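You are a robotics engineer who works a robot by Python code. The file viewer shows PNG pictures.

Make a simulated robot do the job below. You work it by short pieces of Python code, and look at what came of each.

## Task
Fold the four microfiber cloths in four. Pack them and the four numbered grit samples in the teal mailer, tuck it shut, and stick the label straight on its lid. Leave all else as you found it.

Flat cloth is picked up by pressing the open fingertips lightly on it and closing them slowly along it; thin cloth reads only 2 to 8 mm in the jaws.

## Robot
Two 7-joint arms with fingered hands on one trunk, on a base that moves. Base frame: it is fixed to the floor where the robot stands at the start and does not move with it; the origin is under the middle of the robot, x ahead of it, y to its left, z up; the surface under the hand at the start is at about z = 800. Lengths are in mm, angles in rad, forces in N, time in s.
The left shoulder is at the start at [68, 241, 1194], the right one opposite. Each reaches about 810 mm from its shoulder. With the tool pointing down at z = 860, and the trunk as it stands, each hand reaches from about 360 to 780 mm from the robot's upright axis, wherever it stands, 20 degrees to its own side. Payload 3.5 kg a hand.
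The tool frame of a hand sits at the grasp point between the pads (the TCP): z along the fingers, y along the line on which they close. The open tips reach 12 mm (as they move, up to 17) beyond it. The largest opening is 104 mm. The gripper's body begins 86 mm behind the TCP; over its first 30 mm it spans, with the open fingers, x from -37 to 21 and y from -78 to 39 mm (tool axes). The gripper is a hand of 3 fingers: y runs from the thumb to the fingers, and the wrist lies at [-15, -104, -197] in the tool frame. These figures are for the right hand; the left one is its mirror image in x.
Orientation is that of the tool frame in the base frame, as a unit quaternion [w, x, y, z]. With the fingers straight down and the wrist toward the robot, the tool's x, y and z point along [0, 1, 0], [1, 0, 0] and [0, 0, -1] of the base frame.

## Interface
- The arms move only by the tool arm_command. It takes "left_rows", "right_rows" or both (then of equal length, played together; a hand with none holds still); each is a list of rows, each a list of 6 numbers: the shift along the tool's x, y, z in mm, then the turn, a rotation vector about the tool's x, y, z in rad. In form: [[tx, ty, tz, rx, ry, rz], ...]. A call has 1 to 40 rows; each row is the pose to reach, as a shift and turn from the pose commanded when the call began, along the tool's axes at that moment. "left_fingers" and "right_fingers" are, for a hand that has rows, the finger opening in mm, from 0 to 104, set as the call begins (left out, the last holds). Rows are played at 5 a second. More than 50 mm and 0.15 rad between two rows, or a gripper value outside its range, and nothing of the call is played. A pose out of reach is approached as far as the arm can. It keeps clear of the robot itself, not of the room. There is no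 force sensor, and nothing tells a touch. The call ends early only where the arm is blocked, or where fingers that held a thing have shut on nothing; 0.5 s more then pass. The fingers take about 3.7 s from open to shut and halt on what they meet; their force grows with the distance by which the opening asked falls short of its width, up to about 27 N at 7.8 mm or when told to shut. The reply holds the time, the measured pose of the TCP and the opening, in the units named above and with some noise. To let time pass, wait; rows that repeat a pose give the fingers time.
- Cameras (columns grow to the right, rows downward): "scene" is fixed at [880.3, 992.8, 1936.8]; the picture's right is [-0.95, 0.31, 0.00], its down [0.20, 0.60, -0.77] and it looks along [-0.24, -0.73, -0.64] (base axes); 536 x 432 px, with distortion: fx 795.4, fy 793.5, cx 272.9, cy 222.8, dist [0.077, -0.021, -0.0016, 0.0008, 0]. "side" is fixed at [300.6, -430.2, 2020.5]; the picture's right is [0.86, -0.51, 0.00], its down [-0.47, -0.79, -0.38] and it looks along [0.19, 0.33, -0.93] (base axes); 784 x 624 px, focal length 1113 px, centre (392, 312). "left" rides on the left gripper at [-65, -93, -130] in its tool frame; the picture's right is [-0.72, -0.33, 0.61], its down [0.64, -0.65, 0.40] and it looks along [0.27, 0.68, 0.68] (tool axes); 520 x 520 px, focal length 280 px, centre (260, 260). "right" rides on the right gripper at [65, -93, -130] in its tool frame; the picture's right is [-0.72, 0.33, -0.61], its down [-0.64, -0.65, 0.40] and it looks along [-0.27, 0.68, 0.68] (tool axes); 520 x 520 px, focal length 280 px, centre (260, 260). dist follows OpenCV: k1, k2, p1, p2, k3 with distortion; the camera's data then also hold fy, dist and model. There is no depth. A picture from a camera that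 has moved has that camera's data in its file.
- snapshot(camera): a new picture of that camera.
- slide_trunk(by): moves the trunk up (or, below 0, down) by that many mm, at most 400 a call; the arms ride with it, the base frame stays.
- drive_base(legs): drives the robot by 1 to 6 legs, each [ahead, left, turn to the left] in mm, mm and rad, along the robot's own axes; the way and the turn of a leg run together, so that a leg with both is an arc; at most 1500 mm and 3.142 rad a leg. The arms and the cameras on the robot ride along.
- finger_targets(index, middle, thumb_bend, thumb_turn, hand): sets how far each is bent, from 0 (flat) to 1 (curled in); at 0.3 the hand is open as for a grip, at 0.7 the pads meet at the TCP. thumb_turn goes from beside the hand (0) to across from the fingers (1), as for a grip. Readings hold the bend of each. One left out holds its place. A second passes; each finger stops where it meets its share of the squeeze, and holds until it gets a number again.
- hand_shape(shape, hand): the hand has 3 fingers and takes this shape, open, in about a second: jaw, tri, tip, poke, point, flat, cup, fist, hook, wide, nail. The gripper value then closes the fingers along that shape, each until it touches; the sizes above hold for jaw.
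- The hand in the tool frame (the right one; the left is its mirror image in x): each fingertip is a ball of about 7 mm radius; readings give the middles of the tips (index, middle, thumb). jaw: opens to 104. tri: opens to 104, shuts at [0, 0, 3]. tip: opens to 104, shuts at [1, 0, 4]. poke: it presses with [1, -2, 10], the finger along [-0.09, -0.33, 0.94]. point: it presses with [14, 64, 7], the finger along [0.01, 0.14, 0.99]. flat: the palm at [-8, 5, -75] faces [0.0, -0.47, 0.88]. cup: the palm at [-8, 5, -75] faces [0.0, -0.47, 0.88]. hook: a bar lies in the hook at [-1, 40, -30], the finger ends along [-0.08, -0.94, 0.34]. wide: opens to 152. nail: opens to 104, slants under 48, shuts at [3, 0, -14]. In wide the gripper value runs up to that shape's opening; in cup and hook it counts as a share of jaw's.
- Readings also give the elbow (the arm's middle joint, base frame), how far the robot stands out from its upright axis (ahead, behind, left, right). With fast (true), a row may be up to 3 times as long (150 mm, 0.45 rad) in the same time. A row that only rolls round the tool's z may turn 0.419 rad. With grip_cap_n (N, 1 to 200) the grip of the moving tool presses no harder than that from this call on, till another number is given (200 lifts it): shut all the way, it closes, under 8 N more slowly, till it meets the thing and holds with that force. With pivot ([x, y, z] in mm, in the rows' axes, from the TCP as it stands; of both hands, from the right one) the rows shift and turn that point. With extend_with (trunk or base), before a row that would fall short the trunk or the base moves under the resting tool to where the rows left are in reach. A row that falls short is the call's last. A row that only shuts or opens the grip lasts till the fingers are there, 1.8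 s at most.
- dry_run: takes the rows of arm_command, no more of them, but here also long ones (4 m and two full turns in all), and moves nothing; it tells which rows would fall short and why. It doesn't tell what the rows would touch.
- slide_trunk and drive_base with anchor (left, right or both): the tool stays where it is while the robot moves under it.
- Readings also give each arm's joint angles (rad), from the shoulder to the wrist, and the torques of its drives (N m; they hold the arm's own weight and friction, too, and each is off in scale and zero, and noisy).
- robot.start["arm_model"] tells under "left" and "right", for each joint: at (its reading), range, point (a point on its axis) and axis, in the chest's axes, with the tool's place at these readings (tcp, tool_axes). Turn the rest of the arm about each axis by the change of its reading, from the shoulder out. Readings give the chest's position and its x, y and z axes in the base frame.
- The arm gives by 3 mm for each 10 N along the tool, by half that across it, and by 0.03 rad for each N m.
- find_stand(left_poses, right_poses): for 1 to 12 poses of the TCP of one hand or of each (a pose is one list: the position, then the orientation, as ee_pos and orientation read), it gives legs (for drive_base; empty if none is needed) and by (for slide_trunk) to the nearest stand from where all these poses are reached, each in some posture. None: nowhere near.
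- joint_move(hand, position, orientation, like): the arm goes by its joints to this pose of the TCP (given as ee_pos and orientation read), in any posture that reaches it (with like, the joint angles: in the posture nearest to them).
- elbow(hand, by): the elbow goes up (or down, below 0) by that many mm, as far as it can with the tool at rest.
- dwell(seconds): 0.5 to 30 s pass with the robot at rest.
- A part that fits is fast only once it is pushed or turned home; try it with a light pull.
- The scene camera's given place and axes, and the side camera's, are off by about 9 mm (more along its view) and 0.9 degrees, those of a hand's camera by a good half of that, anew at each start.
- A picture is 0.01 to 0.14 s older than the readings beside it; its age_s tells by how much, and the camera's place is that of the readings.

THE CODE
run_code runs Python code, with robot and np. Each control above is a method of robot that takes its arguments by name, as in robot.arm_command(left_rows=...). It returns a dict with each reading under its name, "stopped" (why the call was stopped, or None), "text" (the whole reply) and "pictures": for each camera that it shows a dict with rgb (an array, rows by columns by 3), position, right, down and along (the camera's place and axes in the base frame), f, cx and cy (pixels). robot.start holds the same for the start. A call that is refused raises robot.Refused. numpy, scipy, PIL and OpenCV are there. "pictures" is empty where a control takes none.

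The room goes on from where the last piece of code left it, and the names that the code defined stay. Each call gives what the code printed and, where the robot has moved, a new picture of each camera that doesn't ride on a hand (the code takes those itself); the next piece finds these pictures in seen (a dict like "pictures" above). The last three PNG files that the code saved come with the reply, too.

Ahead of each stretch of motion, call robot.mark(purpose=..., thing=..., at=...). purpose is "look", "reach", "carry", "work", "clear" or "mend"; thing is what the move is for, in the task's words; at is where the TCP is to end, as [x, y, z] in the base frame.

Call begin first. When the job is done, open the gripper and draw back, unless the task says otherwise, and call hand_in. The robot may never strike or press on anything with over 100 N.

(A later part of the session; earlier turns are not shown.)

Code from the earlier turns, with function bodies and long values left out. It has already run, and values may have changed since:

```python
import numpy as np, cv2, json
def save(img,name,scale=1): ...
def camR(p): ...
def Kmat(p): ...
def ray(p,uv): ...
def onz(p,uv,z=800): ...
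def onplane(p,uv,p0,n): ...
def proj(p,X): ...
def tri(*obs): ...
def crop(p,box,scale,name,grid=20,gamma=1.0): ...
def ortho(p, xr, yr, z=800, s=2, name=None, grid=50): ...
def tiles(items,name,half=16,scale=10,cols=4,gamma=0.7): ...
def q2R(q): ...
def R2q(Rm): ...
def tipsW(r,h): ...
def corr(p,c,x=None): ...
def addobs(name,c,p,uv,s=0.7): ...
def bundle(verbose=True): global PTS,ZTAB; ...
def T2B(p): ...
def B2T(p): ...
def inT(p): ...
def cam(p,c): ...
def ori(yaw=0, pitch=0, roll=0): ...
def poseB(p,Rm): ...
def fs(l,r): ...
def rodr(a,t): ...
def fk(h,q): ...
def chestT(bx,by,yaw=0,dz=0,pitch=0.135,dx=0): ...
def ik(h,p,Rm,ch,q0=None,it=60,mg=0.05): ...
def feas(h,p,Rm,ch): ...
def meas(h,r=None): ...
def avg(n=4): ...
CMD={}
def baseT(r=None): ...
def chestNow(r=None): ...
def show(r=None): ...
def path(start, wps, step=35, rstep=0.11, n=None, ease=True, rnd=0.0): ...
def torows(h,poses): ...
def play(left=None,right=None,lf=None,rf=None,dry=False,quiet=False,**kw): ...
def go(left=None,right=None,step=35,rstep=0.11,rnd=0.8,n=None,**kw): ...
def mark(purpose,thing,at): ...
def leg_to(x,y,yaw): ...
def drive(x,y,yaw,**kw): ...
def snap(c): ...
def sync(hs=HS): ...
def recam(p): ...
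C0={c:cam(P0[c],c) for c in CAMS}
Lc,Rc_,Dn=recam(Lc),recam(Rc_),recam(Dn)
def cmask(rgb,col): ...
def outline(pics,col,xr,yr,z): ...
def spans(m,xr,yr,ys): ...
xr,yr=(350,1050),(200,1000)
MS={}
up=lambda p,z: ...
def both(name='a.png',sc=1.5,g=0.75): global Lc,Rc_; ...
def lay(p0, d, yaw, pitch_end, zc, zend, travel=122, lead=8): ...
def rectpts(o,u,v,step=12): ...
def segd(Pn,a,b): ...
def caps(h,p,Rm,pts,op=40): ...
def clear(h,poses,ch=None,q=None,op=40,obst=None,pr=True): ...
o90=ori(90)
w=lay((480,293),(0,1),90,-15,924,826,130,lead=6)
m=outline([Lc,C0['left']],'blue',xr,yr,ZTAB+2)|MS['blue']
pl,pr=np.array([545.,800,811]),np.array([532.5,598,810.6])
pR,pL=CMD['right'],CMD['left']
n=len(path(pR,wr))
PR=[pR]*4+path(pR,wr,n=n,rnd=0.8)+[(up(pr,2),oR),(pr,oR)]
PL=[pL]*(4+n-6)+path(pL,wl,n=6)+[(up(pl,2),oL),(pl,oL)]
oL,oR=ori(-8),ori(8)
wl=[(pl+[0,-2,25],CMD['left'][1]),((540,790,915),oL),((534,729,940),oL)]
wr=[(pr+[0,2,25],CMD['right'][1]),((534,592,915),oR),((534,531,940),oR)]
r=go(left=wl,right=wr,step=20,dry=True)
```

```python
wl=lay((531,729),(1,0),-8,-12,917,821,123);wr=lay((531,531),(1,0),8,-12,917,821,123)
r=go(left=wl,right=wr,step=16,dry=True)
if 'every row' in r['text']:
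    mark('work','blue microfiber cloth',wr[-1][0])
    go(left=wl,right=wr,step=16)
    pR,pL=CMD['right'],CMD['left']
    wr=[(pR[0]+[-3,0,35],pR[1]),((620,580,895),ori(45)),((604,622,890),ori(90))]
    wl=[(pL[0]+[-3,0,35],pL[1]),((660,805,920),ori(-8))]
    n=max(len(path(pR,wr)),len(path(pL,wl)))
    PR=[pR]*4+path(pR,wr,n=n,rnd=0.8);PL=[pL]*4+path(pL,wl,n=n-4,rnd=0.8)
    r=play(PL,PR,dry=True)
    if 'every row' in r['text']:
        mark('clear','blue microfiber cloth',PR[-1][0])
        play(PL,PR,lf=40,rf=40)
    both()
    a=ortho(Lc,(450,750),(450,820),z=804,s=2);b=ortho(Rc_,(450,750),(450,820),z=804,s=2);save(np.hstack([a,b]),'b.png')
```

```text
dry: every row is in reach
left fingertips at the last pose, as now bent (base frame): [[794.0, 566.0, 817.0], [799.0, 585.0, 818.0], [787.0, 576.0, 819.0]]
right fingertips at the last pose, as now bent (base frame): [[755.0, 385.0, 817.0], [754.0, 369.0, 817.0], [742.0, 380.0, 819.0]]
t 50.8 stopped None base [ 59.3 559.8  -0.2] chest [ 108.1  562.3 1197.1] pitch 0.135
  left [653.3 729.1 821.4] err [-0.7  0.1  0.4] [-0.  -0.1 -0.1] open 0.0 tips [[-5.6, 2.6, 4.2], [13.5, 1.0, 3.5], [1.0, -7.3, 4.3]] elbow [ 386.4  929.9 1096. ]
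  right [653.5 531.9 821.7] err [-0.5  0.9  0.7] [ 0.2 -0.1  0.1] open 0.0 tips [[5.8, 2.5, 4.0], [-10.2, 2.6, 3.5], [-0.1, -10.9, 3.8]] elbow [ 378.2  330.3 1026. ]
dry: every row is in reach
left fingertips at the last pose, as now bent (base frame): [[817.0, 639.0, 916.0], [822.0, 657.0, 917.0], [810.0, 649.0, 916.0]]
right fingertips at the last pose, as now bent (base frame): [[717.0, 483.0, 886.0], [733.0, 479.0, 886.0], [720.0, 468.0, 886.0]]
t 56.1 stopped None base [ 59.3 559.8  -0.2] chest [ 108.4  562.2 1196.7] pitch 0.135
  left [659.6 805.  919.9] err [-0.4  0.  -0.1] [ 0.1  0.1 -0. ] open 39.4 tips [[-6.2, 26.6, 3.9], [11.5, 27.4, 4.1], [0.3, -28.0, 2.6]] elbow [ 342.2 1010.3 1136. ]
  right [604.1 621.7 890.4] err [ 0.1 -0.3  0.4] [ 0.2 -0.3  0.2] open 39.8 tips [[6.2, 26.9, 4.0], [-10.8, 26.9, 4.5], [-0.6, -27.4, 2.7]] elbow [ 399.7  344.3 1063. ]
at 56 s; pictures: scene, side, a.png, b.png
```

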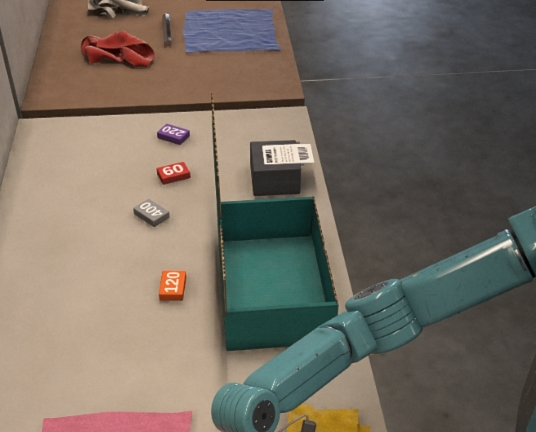

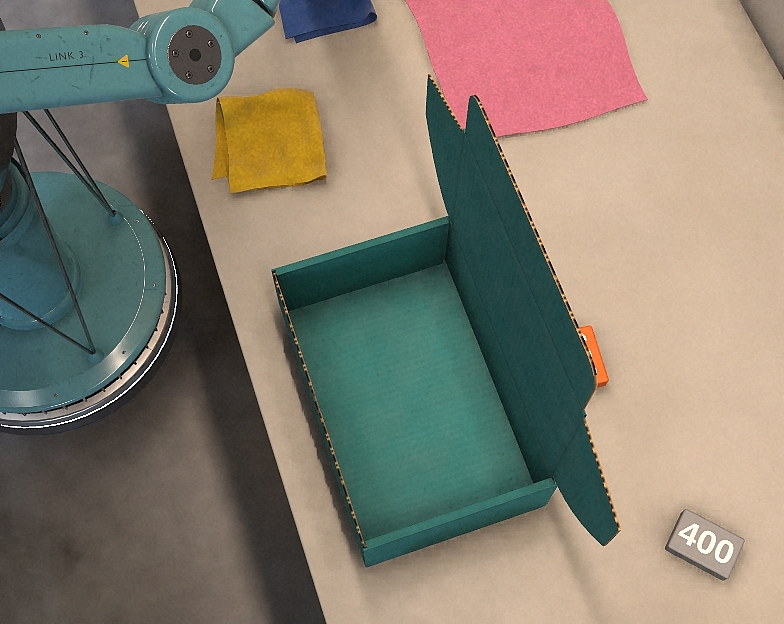

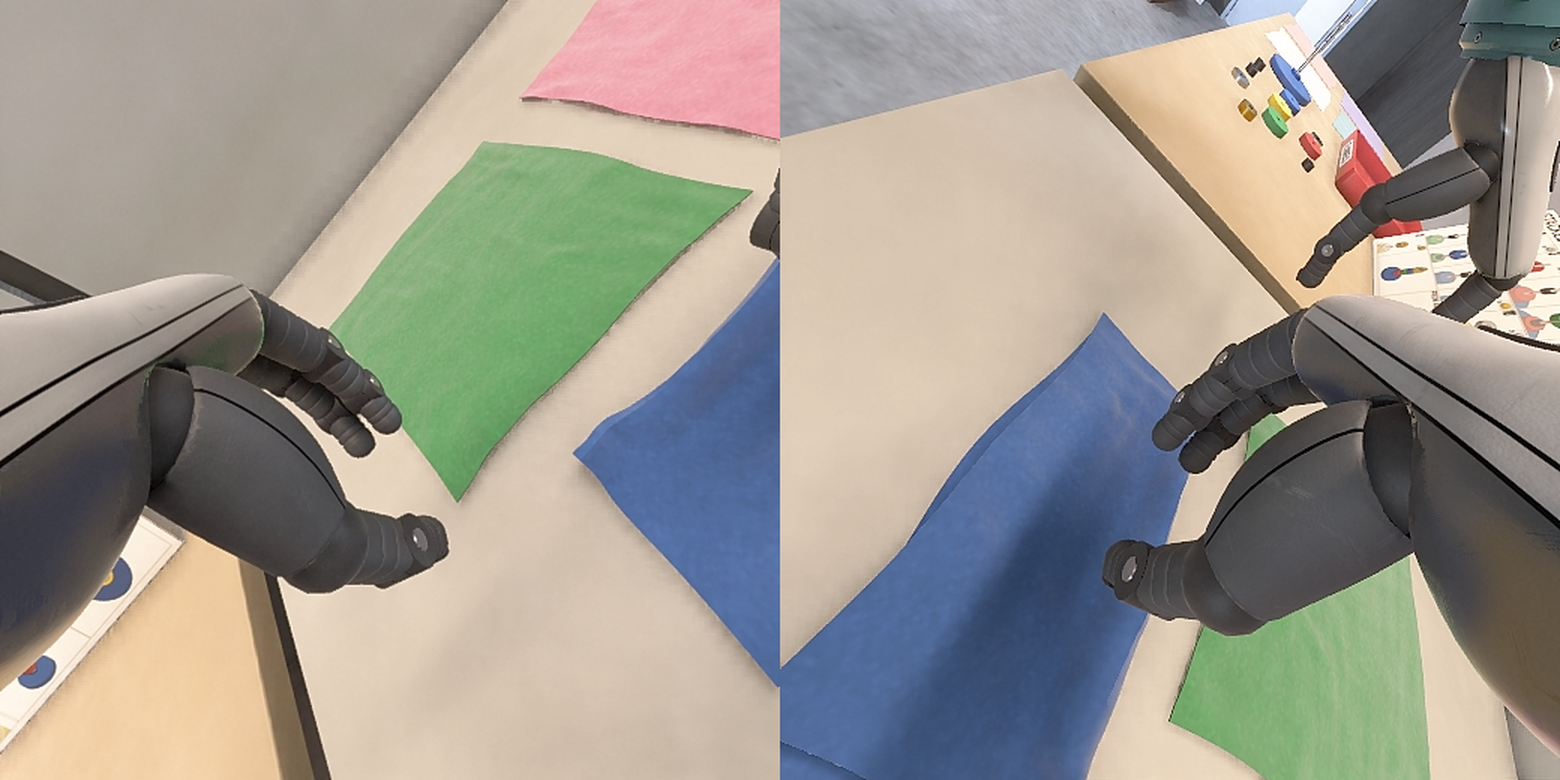

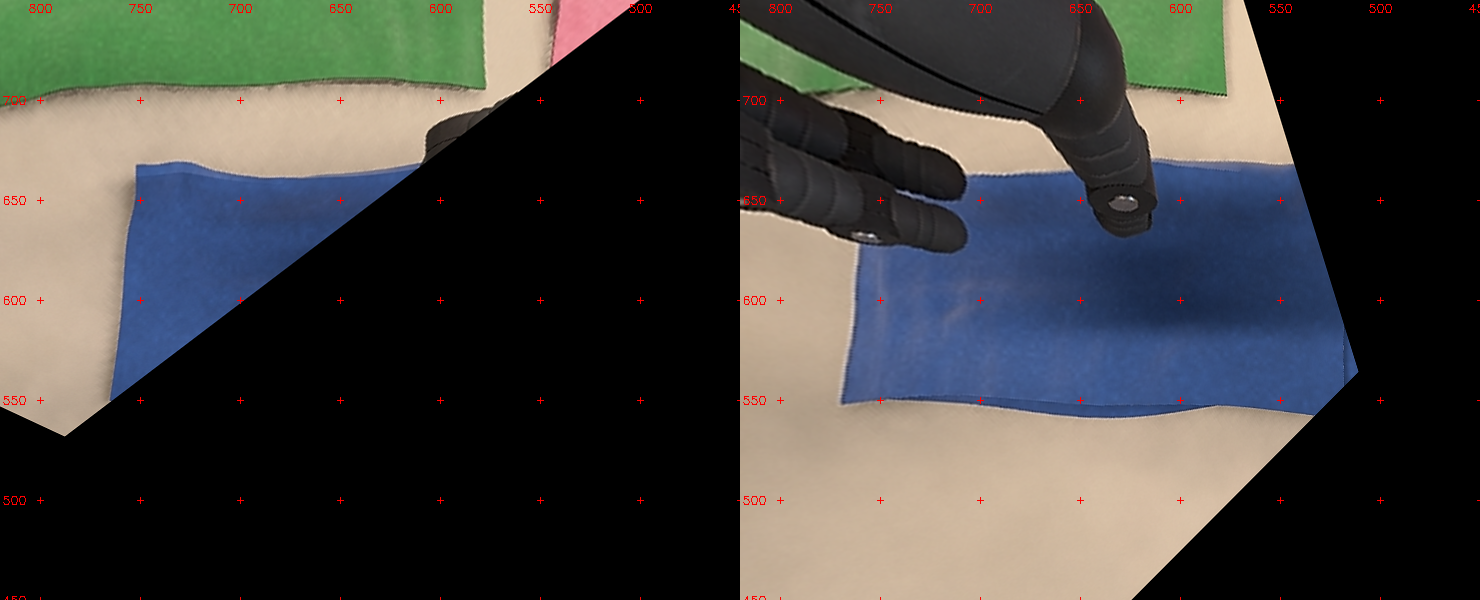

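```python
Dn=snap('side')
for uv in [(284,37),(294,43),(377,20)]: print(onz(Dn,uv,804))
p=np.array([606,633.5,811.3])
w=[(up(p,12),o90),(up(p,3),o90),(p,o90)]
PR=path(CMD['right'],w[:1],step=22)+w[1:]
r=play(right=PR,dry=True)
if 'every row' in r['text']:
    mark('reach','blue microfiber cloth',p)
    play(right=PR)
    mark('work','blue microfiber cloth',p)
    play(right=[(p,o90)],rf=0)
    w=[((604,633,850),o90),((585,625,935),o90),((540,560,950),o90),((482,480,945),o90)]
    PR=path(CMD['right'],w,step=22,rnd=1.0)
    r=play(right=PR,dry=True)
    if 'every row' in r['text']: play(right=PR)
    both()
```

```text
[541.9 520.2 804. ]
[551.4 507.2 804. ]
[664.4 507.5 804. ]
dry: every row is in reach
right fingertips at the last pose, as now bent (base frame): [[727.0, 517.0, 808.0], [744.0, 514.0, 808.0], [721.0, 462.0, 809.0]]
t 57.7 stopped None base [ 59.3 559.8  -0.2] chest [ 107.9  562.3 1197.1] pitch 0.135
  left [659.4 805.1 920.2] err [-0.6  0.1  0.2] [ 0.1  0.1 -0. ] open 39.4 tips [[-6.2, 26.6, 3.9], [11.5, 27.4, 4.1], [0.3, -28.0, 2.6]] elbow [ 342.2 1010.3 1136. ]
  right [606.1 634.5 813. ] err [0.1 1.  1.7] [ 0.2 -0.3  0.2] open 40.1 tips [[6.2, 26.9, 4.0], [-10.8, 26.9, 4.5], [-0.6, -27.4, 2.7]] elbow [ 397.1  370.3 1067. ]
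t 60.2 stopped None base [ 59.3 559.8  -0.2] chest [ 108.   562.2 1197. ] pitch 0.135
  left [659.4 805.  920. ] err [-0.6 -0.   0. ] [ 0.1  0.1 -0. ] open 39.4 tips [[-6.2, 26.6, 3.9], [11.5, 27.4, 4.1], [0.3, -28.0, 2.6]] elbow [ 342.2 1010.3 1136. ]
  right [606.6 634.6 813.9] err [0.6 1.1 2.6] [ 0.3 -0.3  0.2] open 0.0 tips [[7.2, 3.0, 4.0], [-12.7, 2.6, 3.5], [0.4, -10.4, 4.7]] elbow [ 398.1  370.5 1067. ]
dry: every row is in reach
right fingertips at the last pose, as now bent (base frame): [[567.0, 370.0, 941.0], [581.0, 367.0, 941.0], [570.0, 355.0, 940.0]]
t 64.0 stopped None base [ 59.3 559.8  -0.2] chest [ 108.4  562.3 1196.8] pitch 0.135
  left [659.5 805.2 919.8] err [-0.5  0.2 -0.2] [ 0.1  0.1 -0. ] open 39.4 tips [[-6.2, 26.6, 3.9], [11.5, 27.4, 4.1], [0.3, -28.0, 2.6]] elbow [ 342.2 1010.3 1136. ]
  right [481.6 479.7 945. ] err [-0.4 -0.3  0. ] [0.2 0.1 0. ] open 0.0 tips [[7.2, 3.0, 4.0], [-7.4, 2.6, 4.3], [0.5, -11.1, 4.3]] elbow [ 350.2  140.  1099. ]
at 64 s; pictures: scene, side, a.png
```

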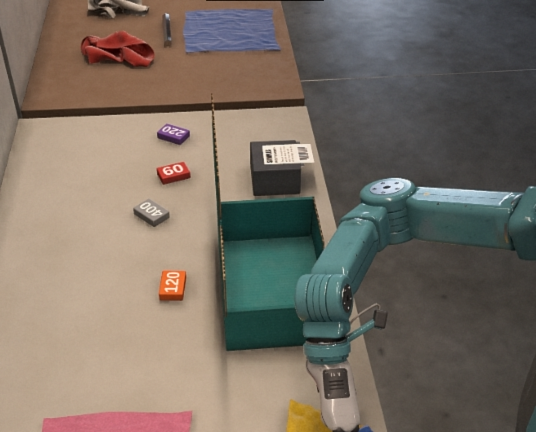

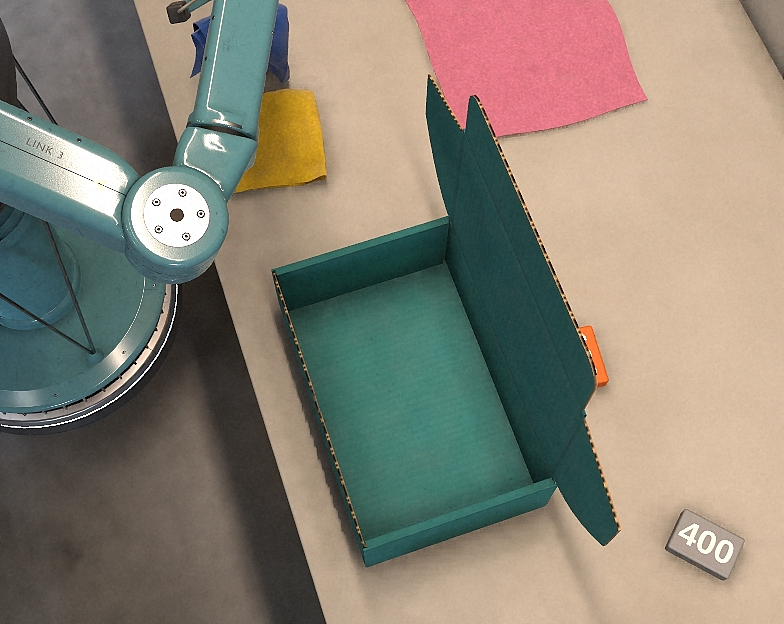

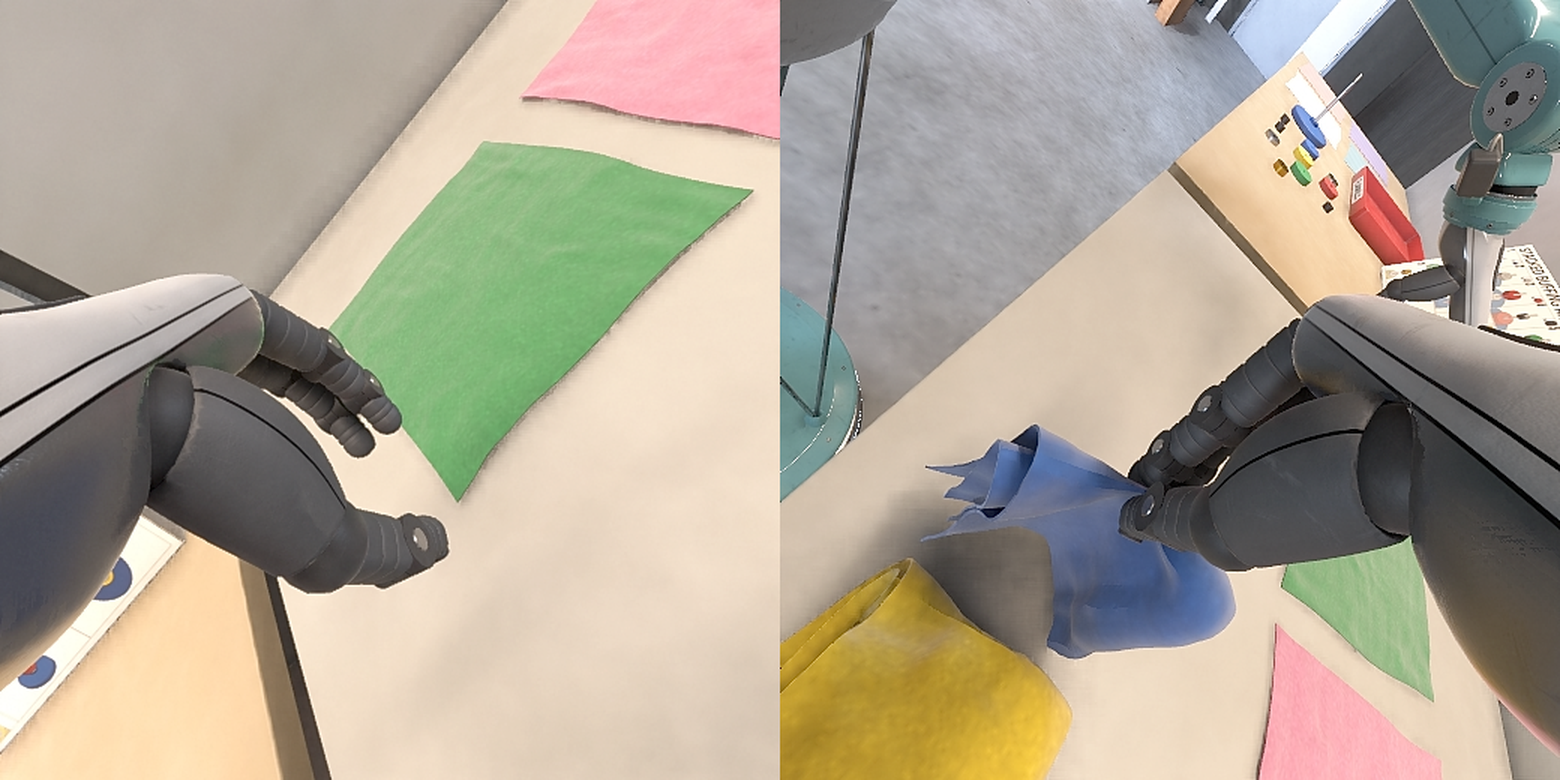

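```python
w=lay((482,483),(0,1),90,-15,924,826,130,lead=6)
PR=path(CMD['right'],w,step=16,rnd=0.8)
r=play(right=PR,dry=True)
if 'every row' in r['text']:
    mark('work','blue microfiber cloth',w[-1][0])
    play(right=PR)
    Rb=snap('right')
    pR=CMD['right']
    wr=[(pR[0]+[0,0,40],pR[1]),((560,605,895),ori(45)),((660,602,900),ori(8))]
    PR=[pR]*4+path(pR,wr,rnd=0.8)
    r=play(right=PR,dry=True)
    if 'every row' in r['text']:
        mark('clear','blue microfiber cloth',PR[-1][0]);play(right=PR,rf=40)
    both();save(Rb['rgb'],'b.png',1.5)
m=outline([Lc,Rc_,C0['left']],'green',xr,yr,ZTAB+2)|MS['green'];spans(m,xr,yr,[600,790,800,810])
c=np.nonzero(m[int(xr[1]-828)])[0];print(yr[1]-c.max(),yr[1]-c.min())
for bx in (165,185):
  for dz in (0,-50,-100):
    ch=chestT(bx,560,0,dz);print(bx,dz,[round(feas(h,p,o,ch)[1],1) for h,p,o in [('right',(830,602,811),ori(8)),('left',(826,798,811),ori(-8)),('right',(826,315,811),ori(8)),('left',(833,512,811),ori(-8))]])
```

```text
dry: every row is in reach
right fingertips at the last pose, as now bent (base frame): [[595.0, 499.0, 822.0], [609.0, 496.0, 822.0], [598.0, 484.0, 824.0]]
t 67.1 stopped None base [ 59.3 559.8  -0.2] chest [ 108.4  562.5 1196.4] pitch 0.136
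  left [659.5 805.2 919.8] err [-0.5  0.2 -0.2] [ 0.1  0.1 -0. ] open 39.4 tips [[-6.2, 26.6, 3.9], [11.5, 27.4, 4.1], [0.3, -28.0, 2.6]] elbow [ 342.2 1010.3 1136. ]
  right [481.8 612.8 826.3] err [-0.2 -0.2  0.3] [-0.   0.1  0.1] open 0.0 tips [[7.2, 3.0, 4.0], [-7.4, 2.6, 4.3], [0.5, -11.1, 4.3]] elbow [ 397.7  301.9 1060. ]
dry: every row is in reach
right fingertips at the last pose, as now bent (base frame): [[777.0, 454.0, 896.0], [776.0, 440.0, 896.0], [762.0, 449.0, 895.0]]
t 72.7 stopped None base [ 59.3 559.8  -0.2] chest [ 108.6  562.4 1196.2] pitch 0.136
  left [659.6 805.2 919.8] err [-0.4  0.2 -0.2] [ 0.1  0.1 -0. ] open 39.4 tips [[-6.2, 26.6, 3.9], [11.5, 27.4, 4.1], [0.3, -28.0, 2.6]] elbow [ 342.2 1010.3 1136. ]
  right [660.2 601.7 900.2] err [ 0.2 -0.3  0.2] [ 0.3  0.2 -0.1] open 37.2 tips [[6.3, 26.5, 3.9], [-10.7, 27.9, 4.1], [-0.2, -28.2, 2.3]] elbow [ 407.3  337.7 1078. ]
  y 600 x 707 951 mid 829.0 len 244
  y 790 x 704 946 mid 825.0 len 242
  y 800 x 701 946 mid 823.5 len 245
  y 810 x 698 946 mid 822.0 len 248
576 825
165 0 [np.float64(4.3), np.float64(0.0), np.float64(0.0), np.float64(8.3)]
165 -50 [np.float64(0.2), np.float64(0.0), np.float64(0.0), np.float64(0.2)]
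165 -100 [np.float64(0.0), np.float64(0.0), np.float64(0.2), np.float64(0.1)]
185 0 [np.float64(0.1), np.float64(0.1), np.float64(0.0), np.float64(0.0)]
185 -50 [np.float64(0.1), np.float64(0.0), np.float64(0.0), np.float64(0.0)]
185 -100 [np.float64(0.0), np.float64(0.1), np.float64(0.0), np.float64(0.1)]
at 73 s; pictures: scene, side, a.png, b.png
```

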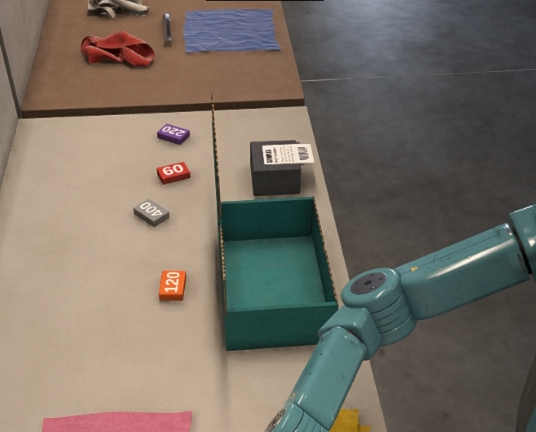

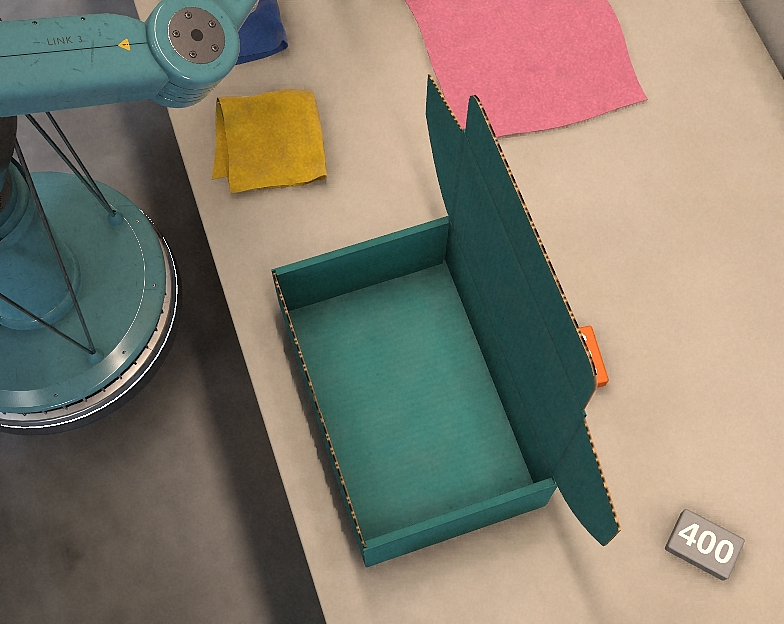

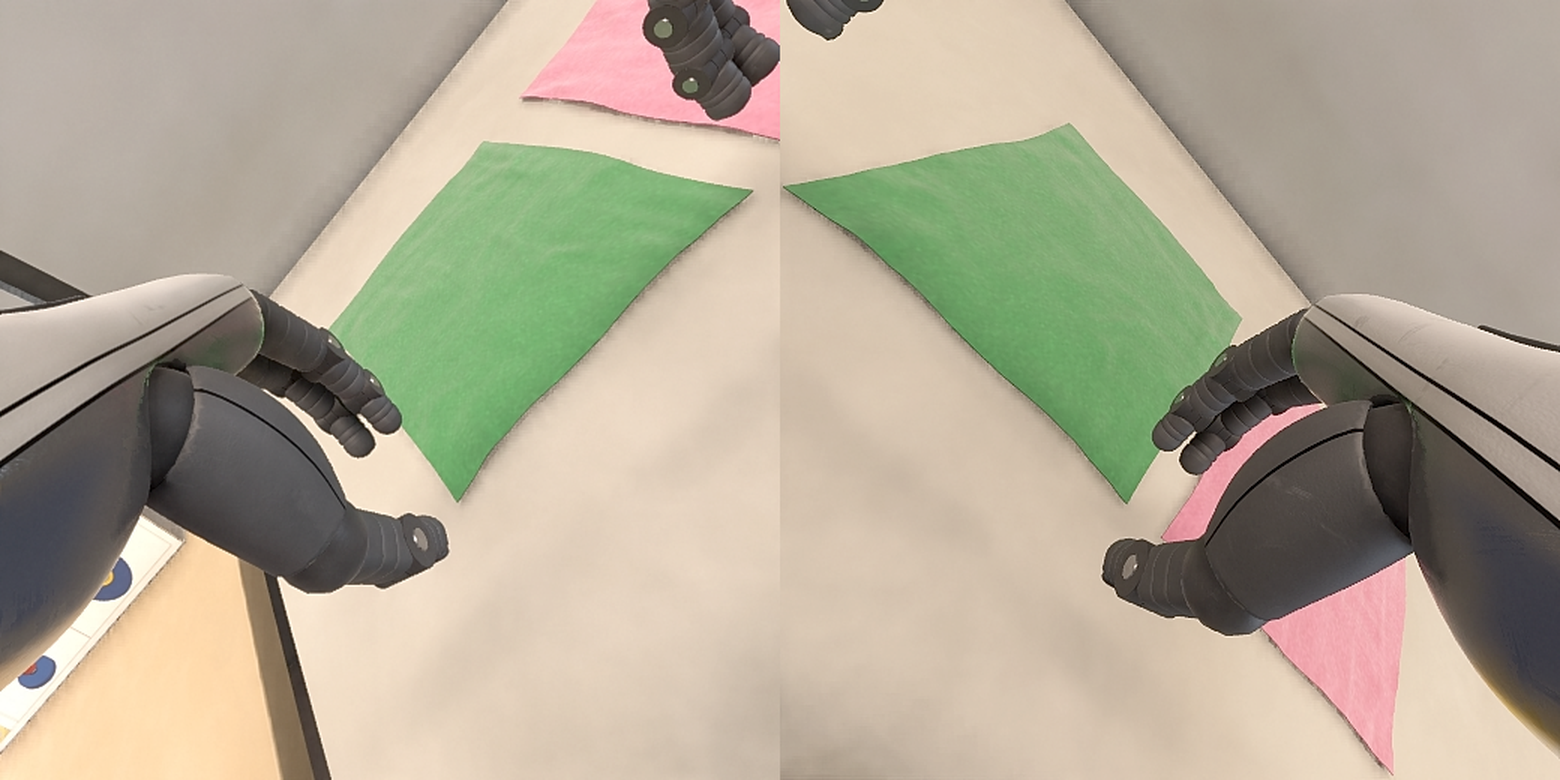

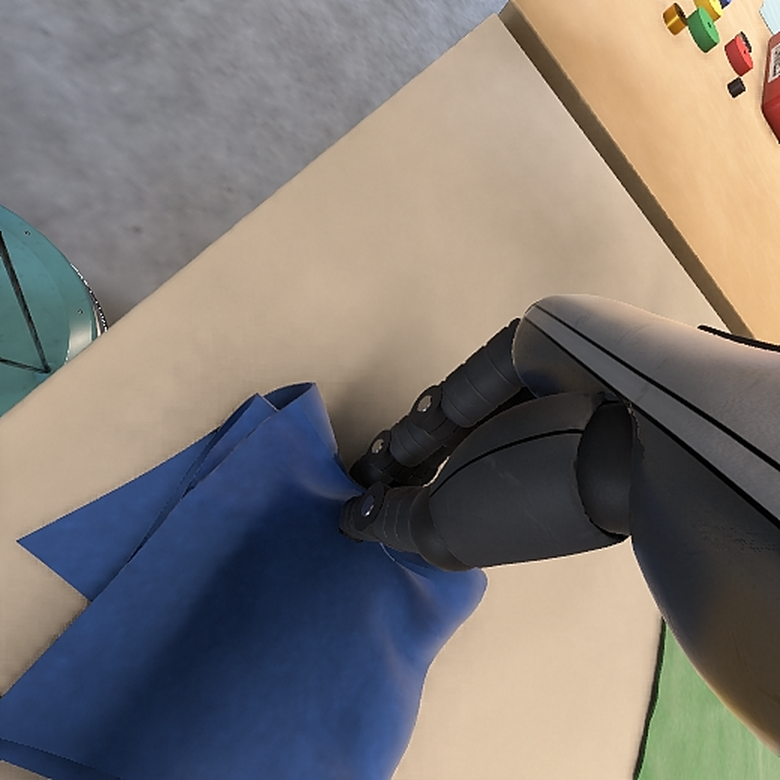

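```python
mark('reach','green microfiber cloth',(829,602,811))
drive(182,560,0)
oL,oR=ori(-8-1),ori(8-1)
pl,pr=np.array([823.5,800,811]),np.array([829.,601,810.6])
n=max(len(path(CMD['right'],[(up(pr,45),oR),(up(pr,8),oR)],28)),len(path(CMD['left'],[(up(pl,45),oL),(up(pl,8),oL)],28)))
PR=path(CMD['right'],[(up(pr,45),oR),(up(pr,8),oR)],n=n,rnd=.8)+[(up(pr,2),oR),(pr,oR)]
PL=path(CMD['left'],[(up(pl,45),oL),(up(pl,8),oL)],n=n,rnd=.8)+[(up(pl,2),oL),(pl,oL)]
r=play(PL,PR,dry=True)
if 'every row' in r['text']:
    play(PL,PR)
both()
```

```text
t 74.3 stopped None base [183.5 562.1  -0.2] chest [ 232.5  562.3 1196.2] pitch 0.136
  left [782.4 808.1 919.7] err [0. 0. 0.] [0. 0. 0.] open 39.4 tips [[-6.2, 26.6, 3.9], [11.5, 27.4, 4.1], [0.3, -28.0, 2.6]] elbow [ 463.8 1011.3 1136. ]
  right [783.4 605.1 899.7] err [0. 0. 0.] [0. 0. 0.] open 37.2 tips [[6.3, 26.5, 3.9], [-10.7, 27.9, 4.1], [-0.2, -28.2, 2.3]] elbow [ 531.8  339.3 1078. ]
dry: every row is in reach
left fingertips at the last pose, as now bent (base frame): [[998.0, 591.0, 807.0], [1004.0, 606.0, 807.0], [949.0, 616.0, 808.0]]
right fingertips at the last pose, as now bent (base frame): [[965.0, 414.0, 807.0], [964.0, 397.0, 807.0], [910.0, 413.0, 808.0]]
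t 76.1 stopped None base [184.1 562.   -0.2] chest [ 231.8  562.  1196.6] pitch 0.135
  left [823.9 799.8 812.9] err [ 0.4 -0.2  1.9] [ 0.1 -0.2 -0. ] open 39.6 tips [[-6.2, 26.6, 3.9], [11.5, 27.4, 4.1], [0.3, -28.0, 2.6]] elbow [ 487.3  960.1 1087. ]
  right [828.6 601.3 812.6] err [-0.4  0.3  2. ] [ 0.3 -0.2  0.2] open 37.2 tips [[6.3, 26.5, 3.9], [-10.7, 27.9, 4.1], [-0.2, -28.2, 2.3]] elbow [ 524.   393.9 1081. ]
at 76 s; pictures: scene, side, a.png
```

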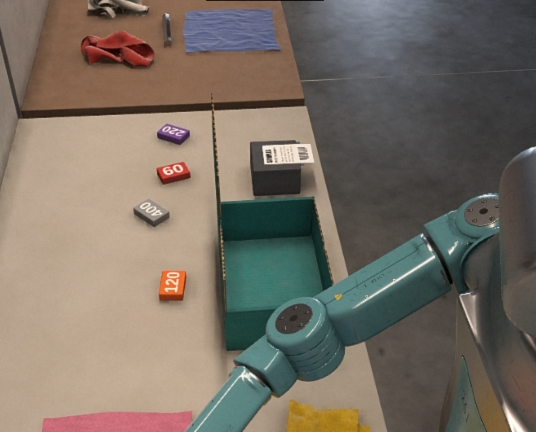

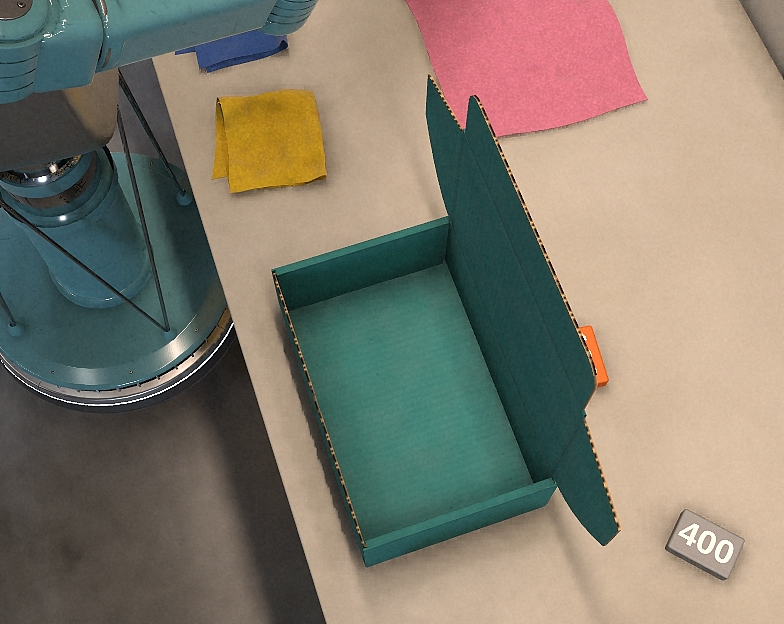

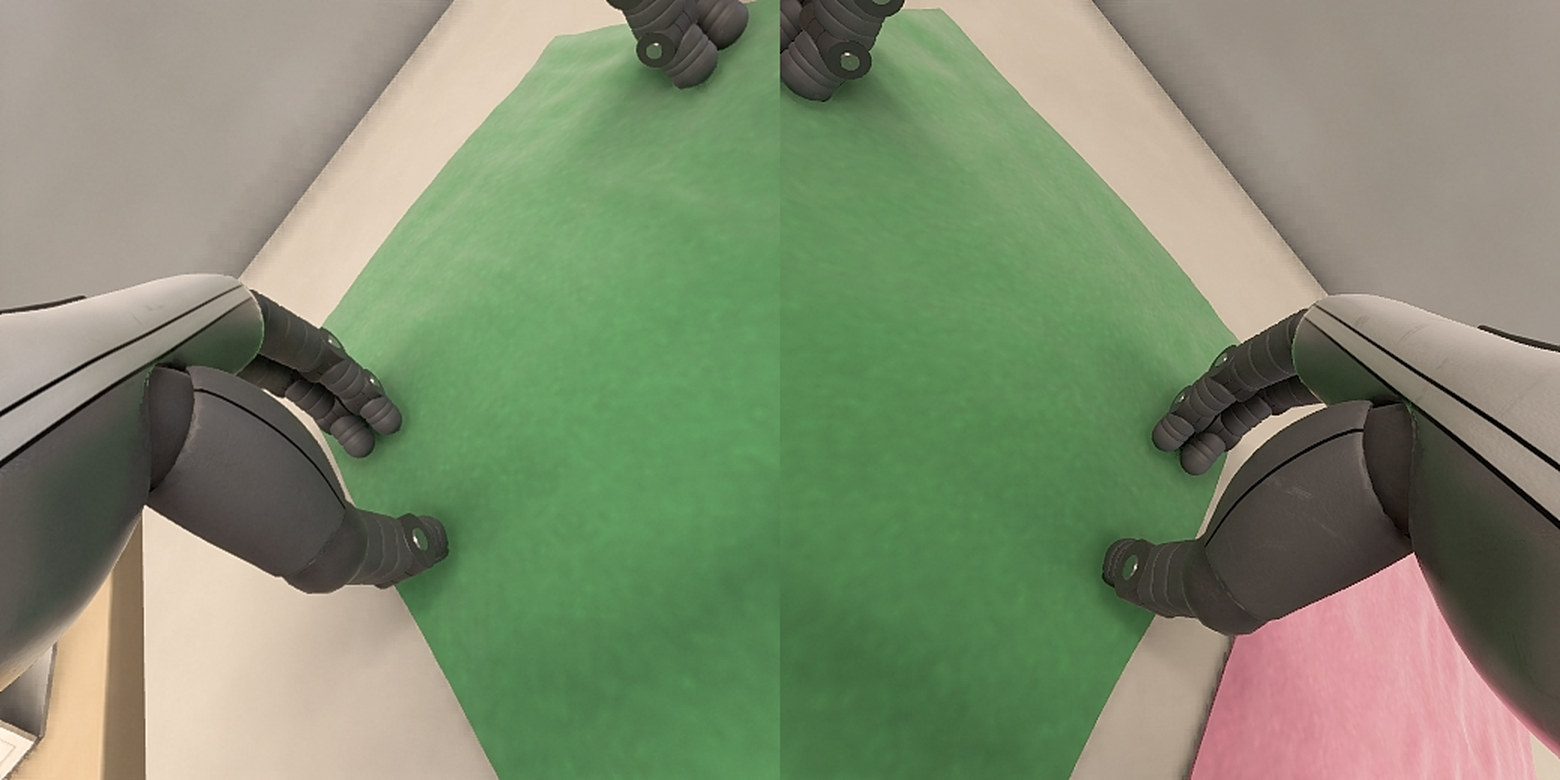

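```python
mark('work','green microfiber cloth',pr)
play(left=[(pl,oL)],right=[(pr,oR)],lf=0,rf=0)
oL,oR=ori(-8),ori(8)
wl=[(pl+[0,-2,25],CMD['left'][1]),((800,795,915),oL),((720,785,948),oL),((635,778,940),oL)]
wr=[(pr+[0,2,25],CMD['right'][1]),((803,600,915),oR),((720,590,948),oR),((635,583,940),oR)]
r=go(left=wl,right=wr,step=22,rnd=1,dry=True)
if 'every row' in r['text']:
    go(left=wl,right=wr,step=22,rnd=1);both()
```

```text
t 78.8 stopped None base [184.1 562.   -0.2] chest [ 232.   562.1 1196.5] pitch 0.135
  left [824.  798.1 812.9] err [ 0.5 -1.9  1.9] [-0.2 -0.2 -0. ] open 0.0 tips [[-7.5, 2.2, 3.9], [12.2, 1.9, 2.9], [2.2, -6.4, 2.7]] elbow [ 487.3  960.1 1086. ]
  right [828.5 602.9 812.7] err [-0.5  1.9  2.1] [ 0.3 -0.1  0.2] open 0.0 tips [[7.3, 3.2, 3.8], [-12.7, 1.9, 2.6], [0.4, -7.3, 3.7]] elbow [ 523.8  394.9 1081. ]
dry: every row is in reach
left fingertips at the last pose, as now bent (base frame): [[787.0, 618.0, 936.0], [792.0, 636.0, 937.0], [781.0, 629.0, 937.0]]
right fingertips at the last pose, as now bent (base frame): [[748.0, 441.0, 936.0], [746.0, 427.0, 936.0], [739.0, 436.0, 936.0]]
t 82.7 stopped None base [184.1 562.   -0.1] chest [ 232.5  562.2 1196.4] pitch 0.136
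  left [634.6 777.9 940.5] err [-0.4 -0.1  0.5] [ 0.1 -0.1 -0. ] open 0.0 tips [[-5.6, 1.4, 3.9], [12.7, 2.2, 3.1], [2.6, -4.6, 3.0]] elbow [ 407.7 1057.4 1143. ]
  right [634.9 582.9 940. ] err [-0.1 -0.1  0. ] [0. 0. 0.] open 0.0 tips [[7.3, 3.2, 3.8], [-6.5, 1.7, 4.2], [0.6, -6.2, 3.8]] elbow [ 538.6  275.3 1103. ]
at 83 s; pictures: scene, side, a.png
```

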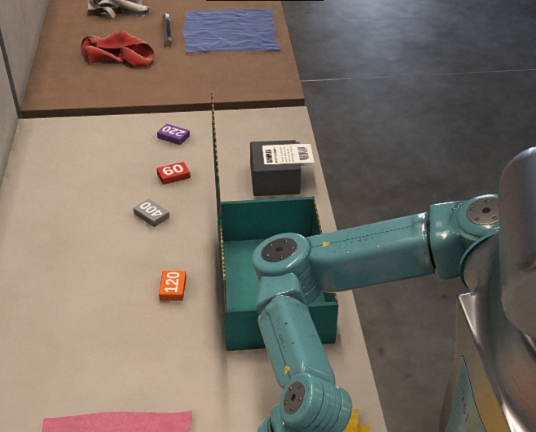

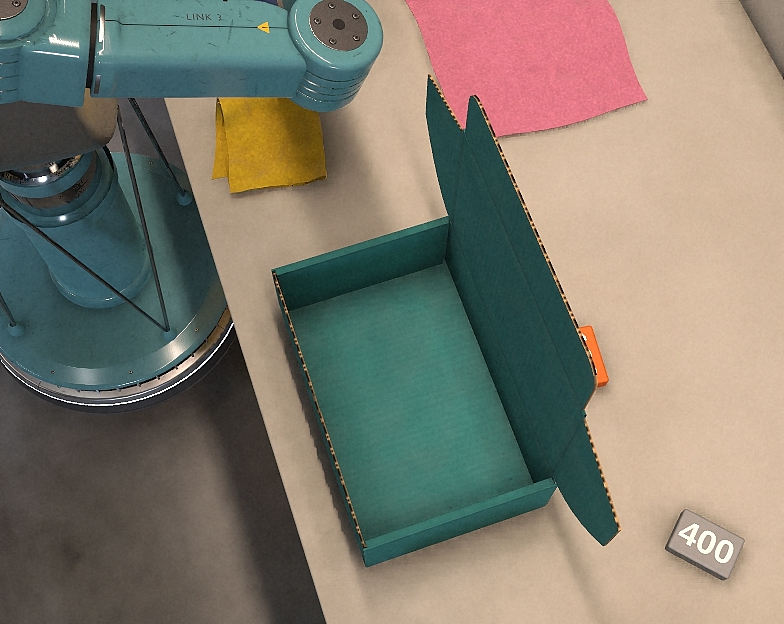

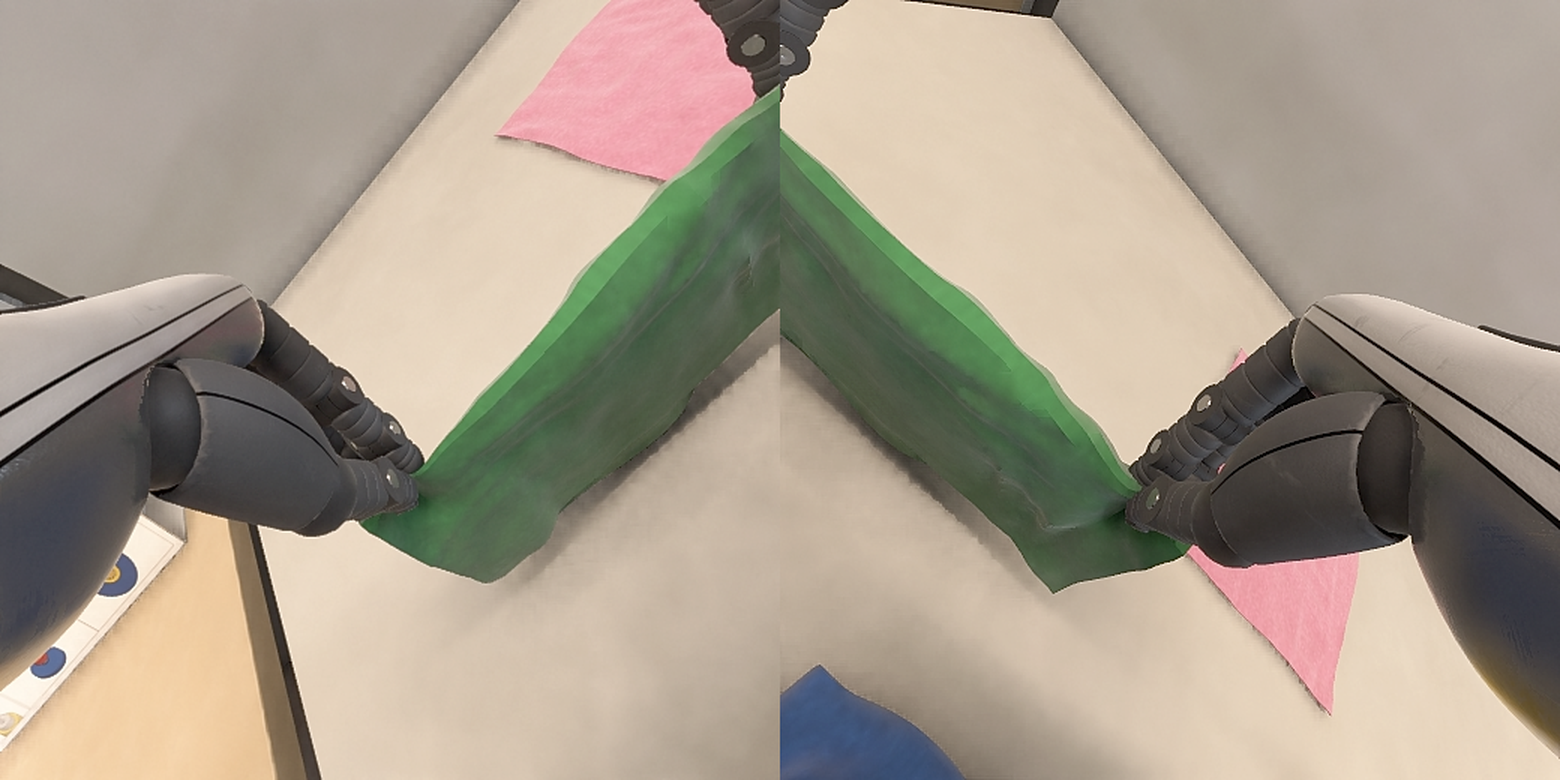

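```python
print(onplane(Rc_,(182,395),(0,557,0),(0,1,0)),onplane(Lc,(325,388),(0,805,0),(0,1,0)))
for uv in [(445,280),(400,320),(370,345)]: print([onplane(Lc,uv,(x,0,0),(1,0,0)) for x in (615,635)])
for uv in [(30,265),(80,305),(150,355)]: print([onplane(Rc_,uv,(x,0,0),(1,0,0)) for x in (615,635)])
crop(Lc,(220,180,520,420),4,'a.png',gamma=0.5);crop(Rc_,(0,180,300,420),4,'b.png',gamma=0.5);
```

```text
[621.5 557.  821.5] [617.3 805.  837.9]
[array([615. , 683.2, 842.6]), array([635. , 672.2, 786.3])]
[array([615. , 725.2, 843.9]), array([635. , 724.9, 788. ])]
[array([615. , 753.6, 847.3]), array([635. , 760.4, 792.2])]
[array([615. , 707.7, 829.8]), array([635. , 728. , 763.5])]
[array([615. , 663.8, 838. ]), array([635. , 671.7, 773.9])]
[array([615. , 605. , 858.4]), array([635. , 596.5, 800.1])]
at 83 s; pictures: a.png, b.png
```

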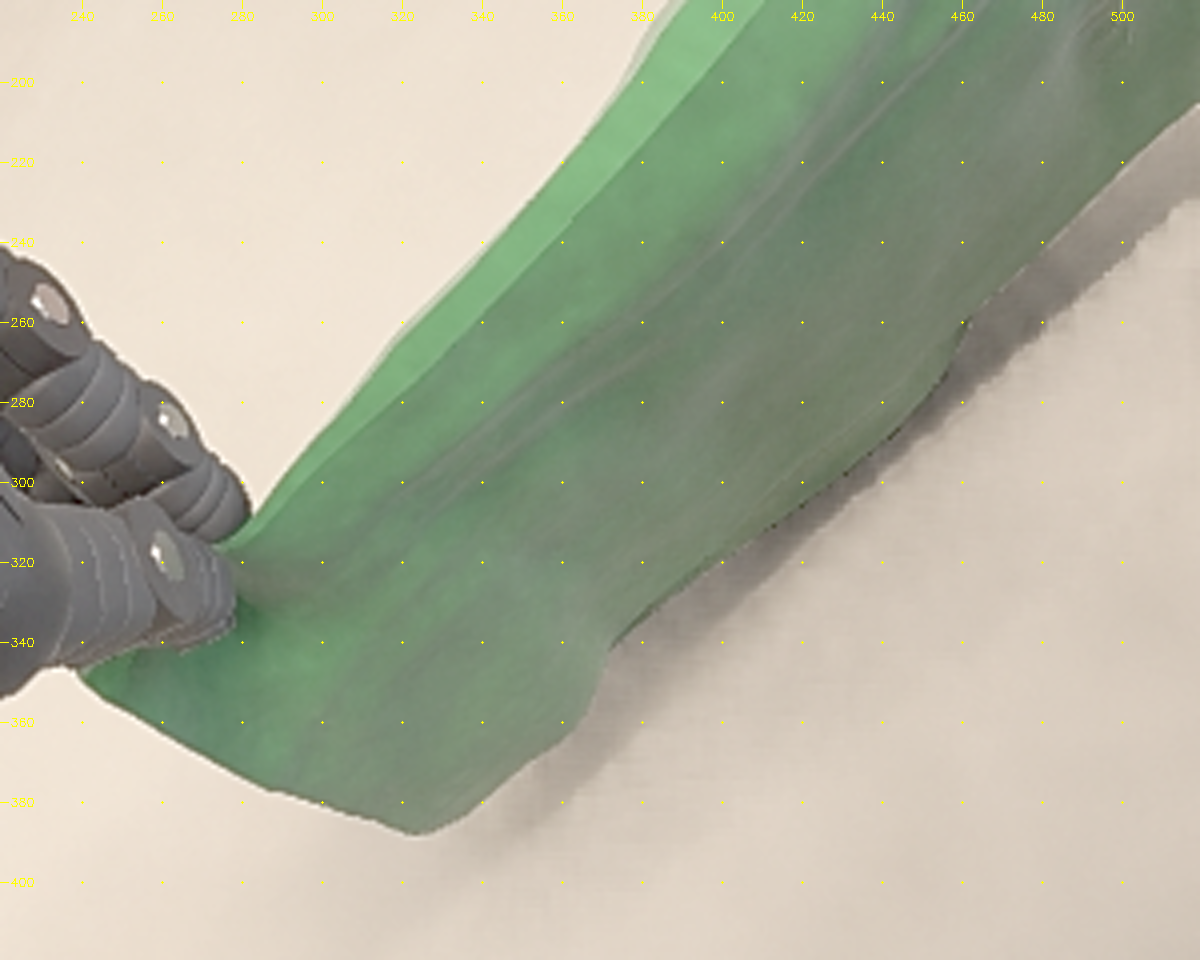

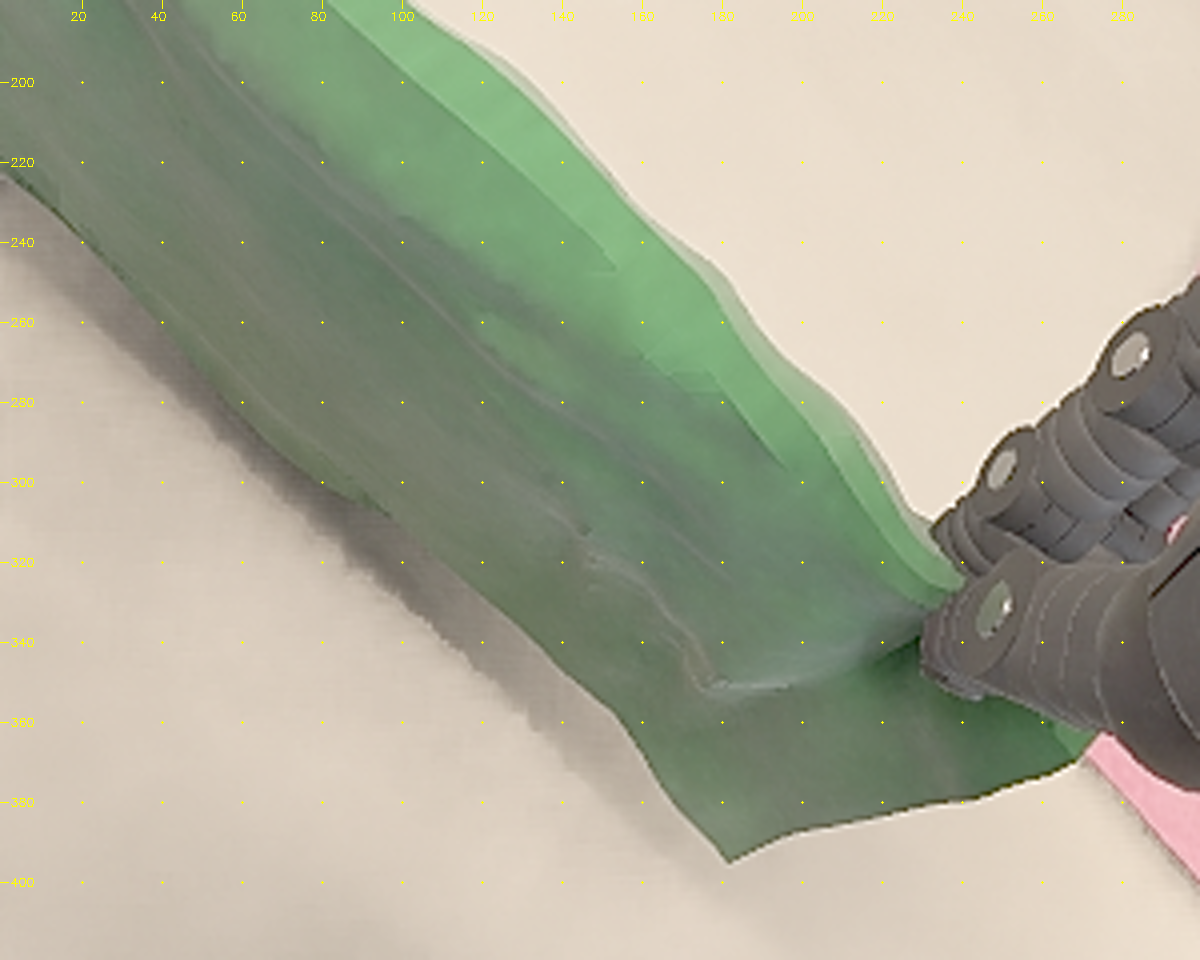

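```python
o95=ori(95)
print([round(feas('right',(x,682,811),o95,chestNow())[1],1) for x in (700,715,730,745)])
wl=lay((635,778),(1,0),-8,-12,925,821,126);wr=lay((635,583),(1,0),8,-12,925,821,126)
clear('right',path(CMD['right'],wr))
r=go(left=wl,right=wr,step=16,dry=True)
if 'every row' in r['text']:
    mark('work','green microfiber cloth',wr[-1][0])
    go(left=wl,right=wr,step=16)
    both('c.png')
    pR,pL=CMD['right'],CMD['left']
    wr=[(pR[0]+[-3,0,35],pR[1]),((725,630,895),ori(45)),((710,675,890),o95)]
    wl=[(pL[0]+[-3,0,35],pL[1]),((740,850,930),ori(-20))]
    n=max(len(path(pR,wr)),len(path(pL,wl)))
    PR=[pR]*4+path(pR,wr,n=n,rnd=0.8);PL=[pL]*4+path(pL,wl,n=n-4,rnd=0.8)
    clear('right',PR)
    r=play(PL,PR,dry=True)
    if 'every row' in r['text']:
        mark('clear','green microfiber cloth',PR[-1][0])
        play(PL,PR,lf=40,rf=40)
    both()
    a=ortho(Lc,(550,850),(500,870),z=804,s=2);b=ortho(Rc_,(550,850),(500,870),z=804,s=2);save(np.hstack([a,b]),'b.png')
```

```text
[np.float64(0.1), np.float64(0.1), np.float64(45.4), np.float64(40.4)]
right clear {'lid': (44, 'elbow', 0), 'walls': (158, 'elbow', 1), 'disp': (550, 'elbow', 0)} ikerr 0.0
dry: every row is in reach
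left fingertips at the last pose, as now bent (base frame): [[908.0, 592.0, 817.0], [915.0, 609.0, 818.0], [905.0, 601.0, 819.0]]
right fingertips at the last pose, as now bent (base frame): [[870.0, 414.0, 817.0], [868.0, 400.0, 817.0], [861.0, 409.0, 819.0]]
t 86.4 stopped None base [184.1 562.1  -0.1] chest [ 232.5  562.4 1196.1] pitch 0.136
  left [761.2 777.9 820.9] err [ 0.2 -0.1 -0.1] [-0.1 -0.2 -0.1] open 0.0 tips [[-5.6, 1.4, 3.9], [12.7, 2.2, 3.1], [2.6, -4.6, 3.0]] elbow [ 486.3  969.1 1098. ]
  right [761.  583.2 821.2] err [-0.   0.2  0.2] [-0.2 -0.1 -0.1] open 0.0 tips [[7.3, 3.2, 3.8], [-7.8, 3.4, 3.1], [0.6, -6.2, 3.8]] elbow [ 532.4  341.5 1078. ]
right clear {'lid': (49, 'elbow', 11), 'walls': (171, 'elbow', 11), 'disp': (568, 'elbow', 11)} ikerr 0.0
dry: every row is in reach
left fingertips at the last pose, as now bent (base frame): [[902.0, 666.0, 926.0], [913.0, 682.0, 927.0], [901.0, 677.0, 927.0]]
right fingertips at the last pose, as now bent (base frame): [[831.0, 512.0, 886.0], [845.0, 510.0, 886.0], [836.0, 502.0, 886.0]]
t 91.8 stopped None base [184.1 562.   -0.2] chest [ 232.1  562.2 1196.9] pitch 0.135
  left [739.8 850.4 930.5] err [-0.2  0.4  0.5] [0.2 0.1 0.2] open 42.0 tips [[-5.0, 28.0, 3.4], [10.5, 27.9, 4.5], [-1.5, -29.1, 3.0]] elbow [ 414.6 1053.8 1148. ]
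  right [709.4 675.3 891.1] err [-0.6  0.3  1.1] [ 0.4  0.3 -0. ] open 39.4 tips [[6.2, 27.3, 4.1], [-11.2, 26.9, 3.4], [-0.8, -27.8, 3.0]] elbow [ 540.3  370.9 1114. ]
at 92 s; pictures: scene, side, c.png, a.png, b.png
```

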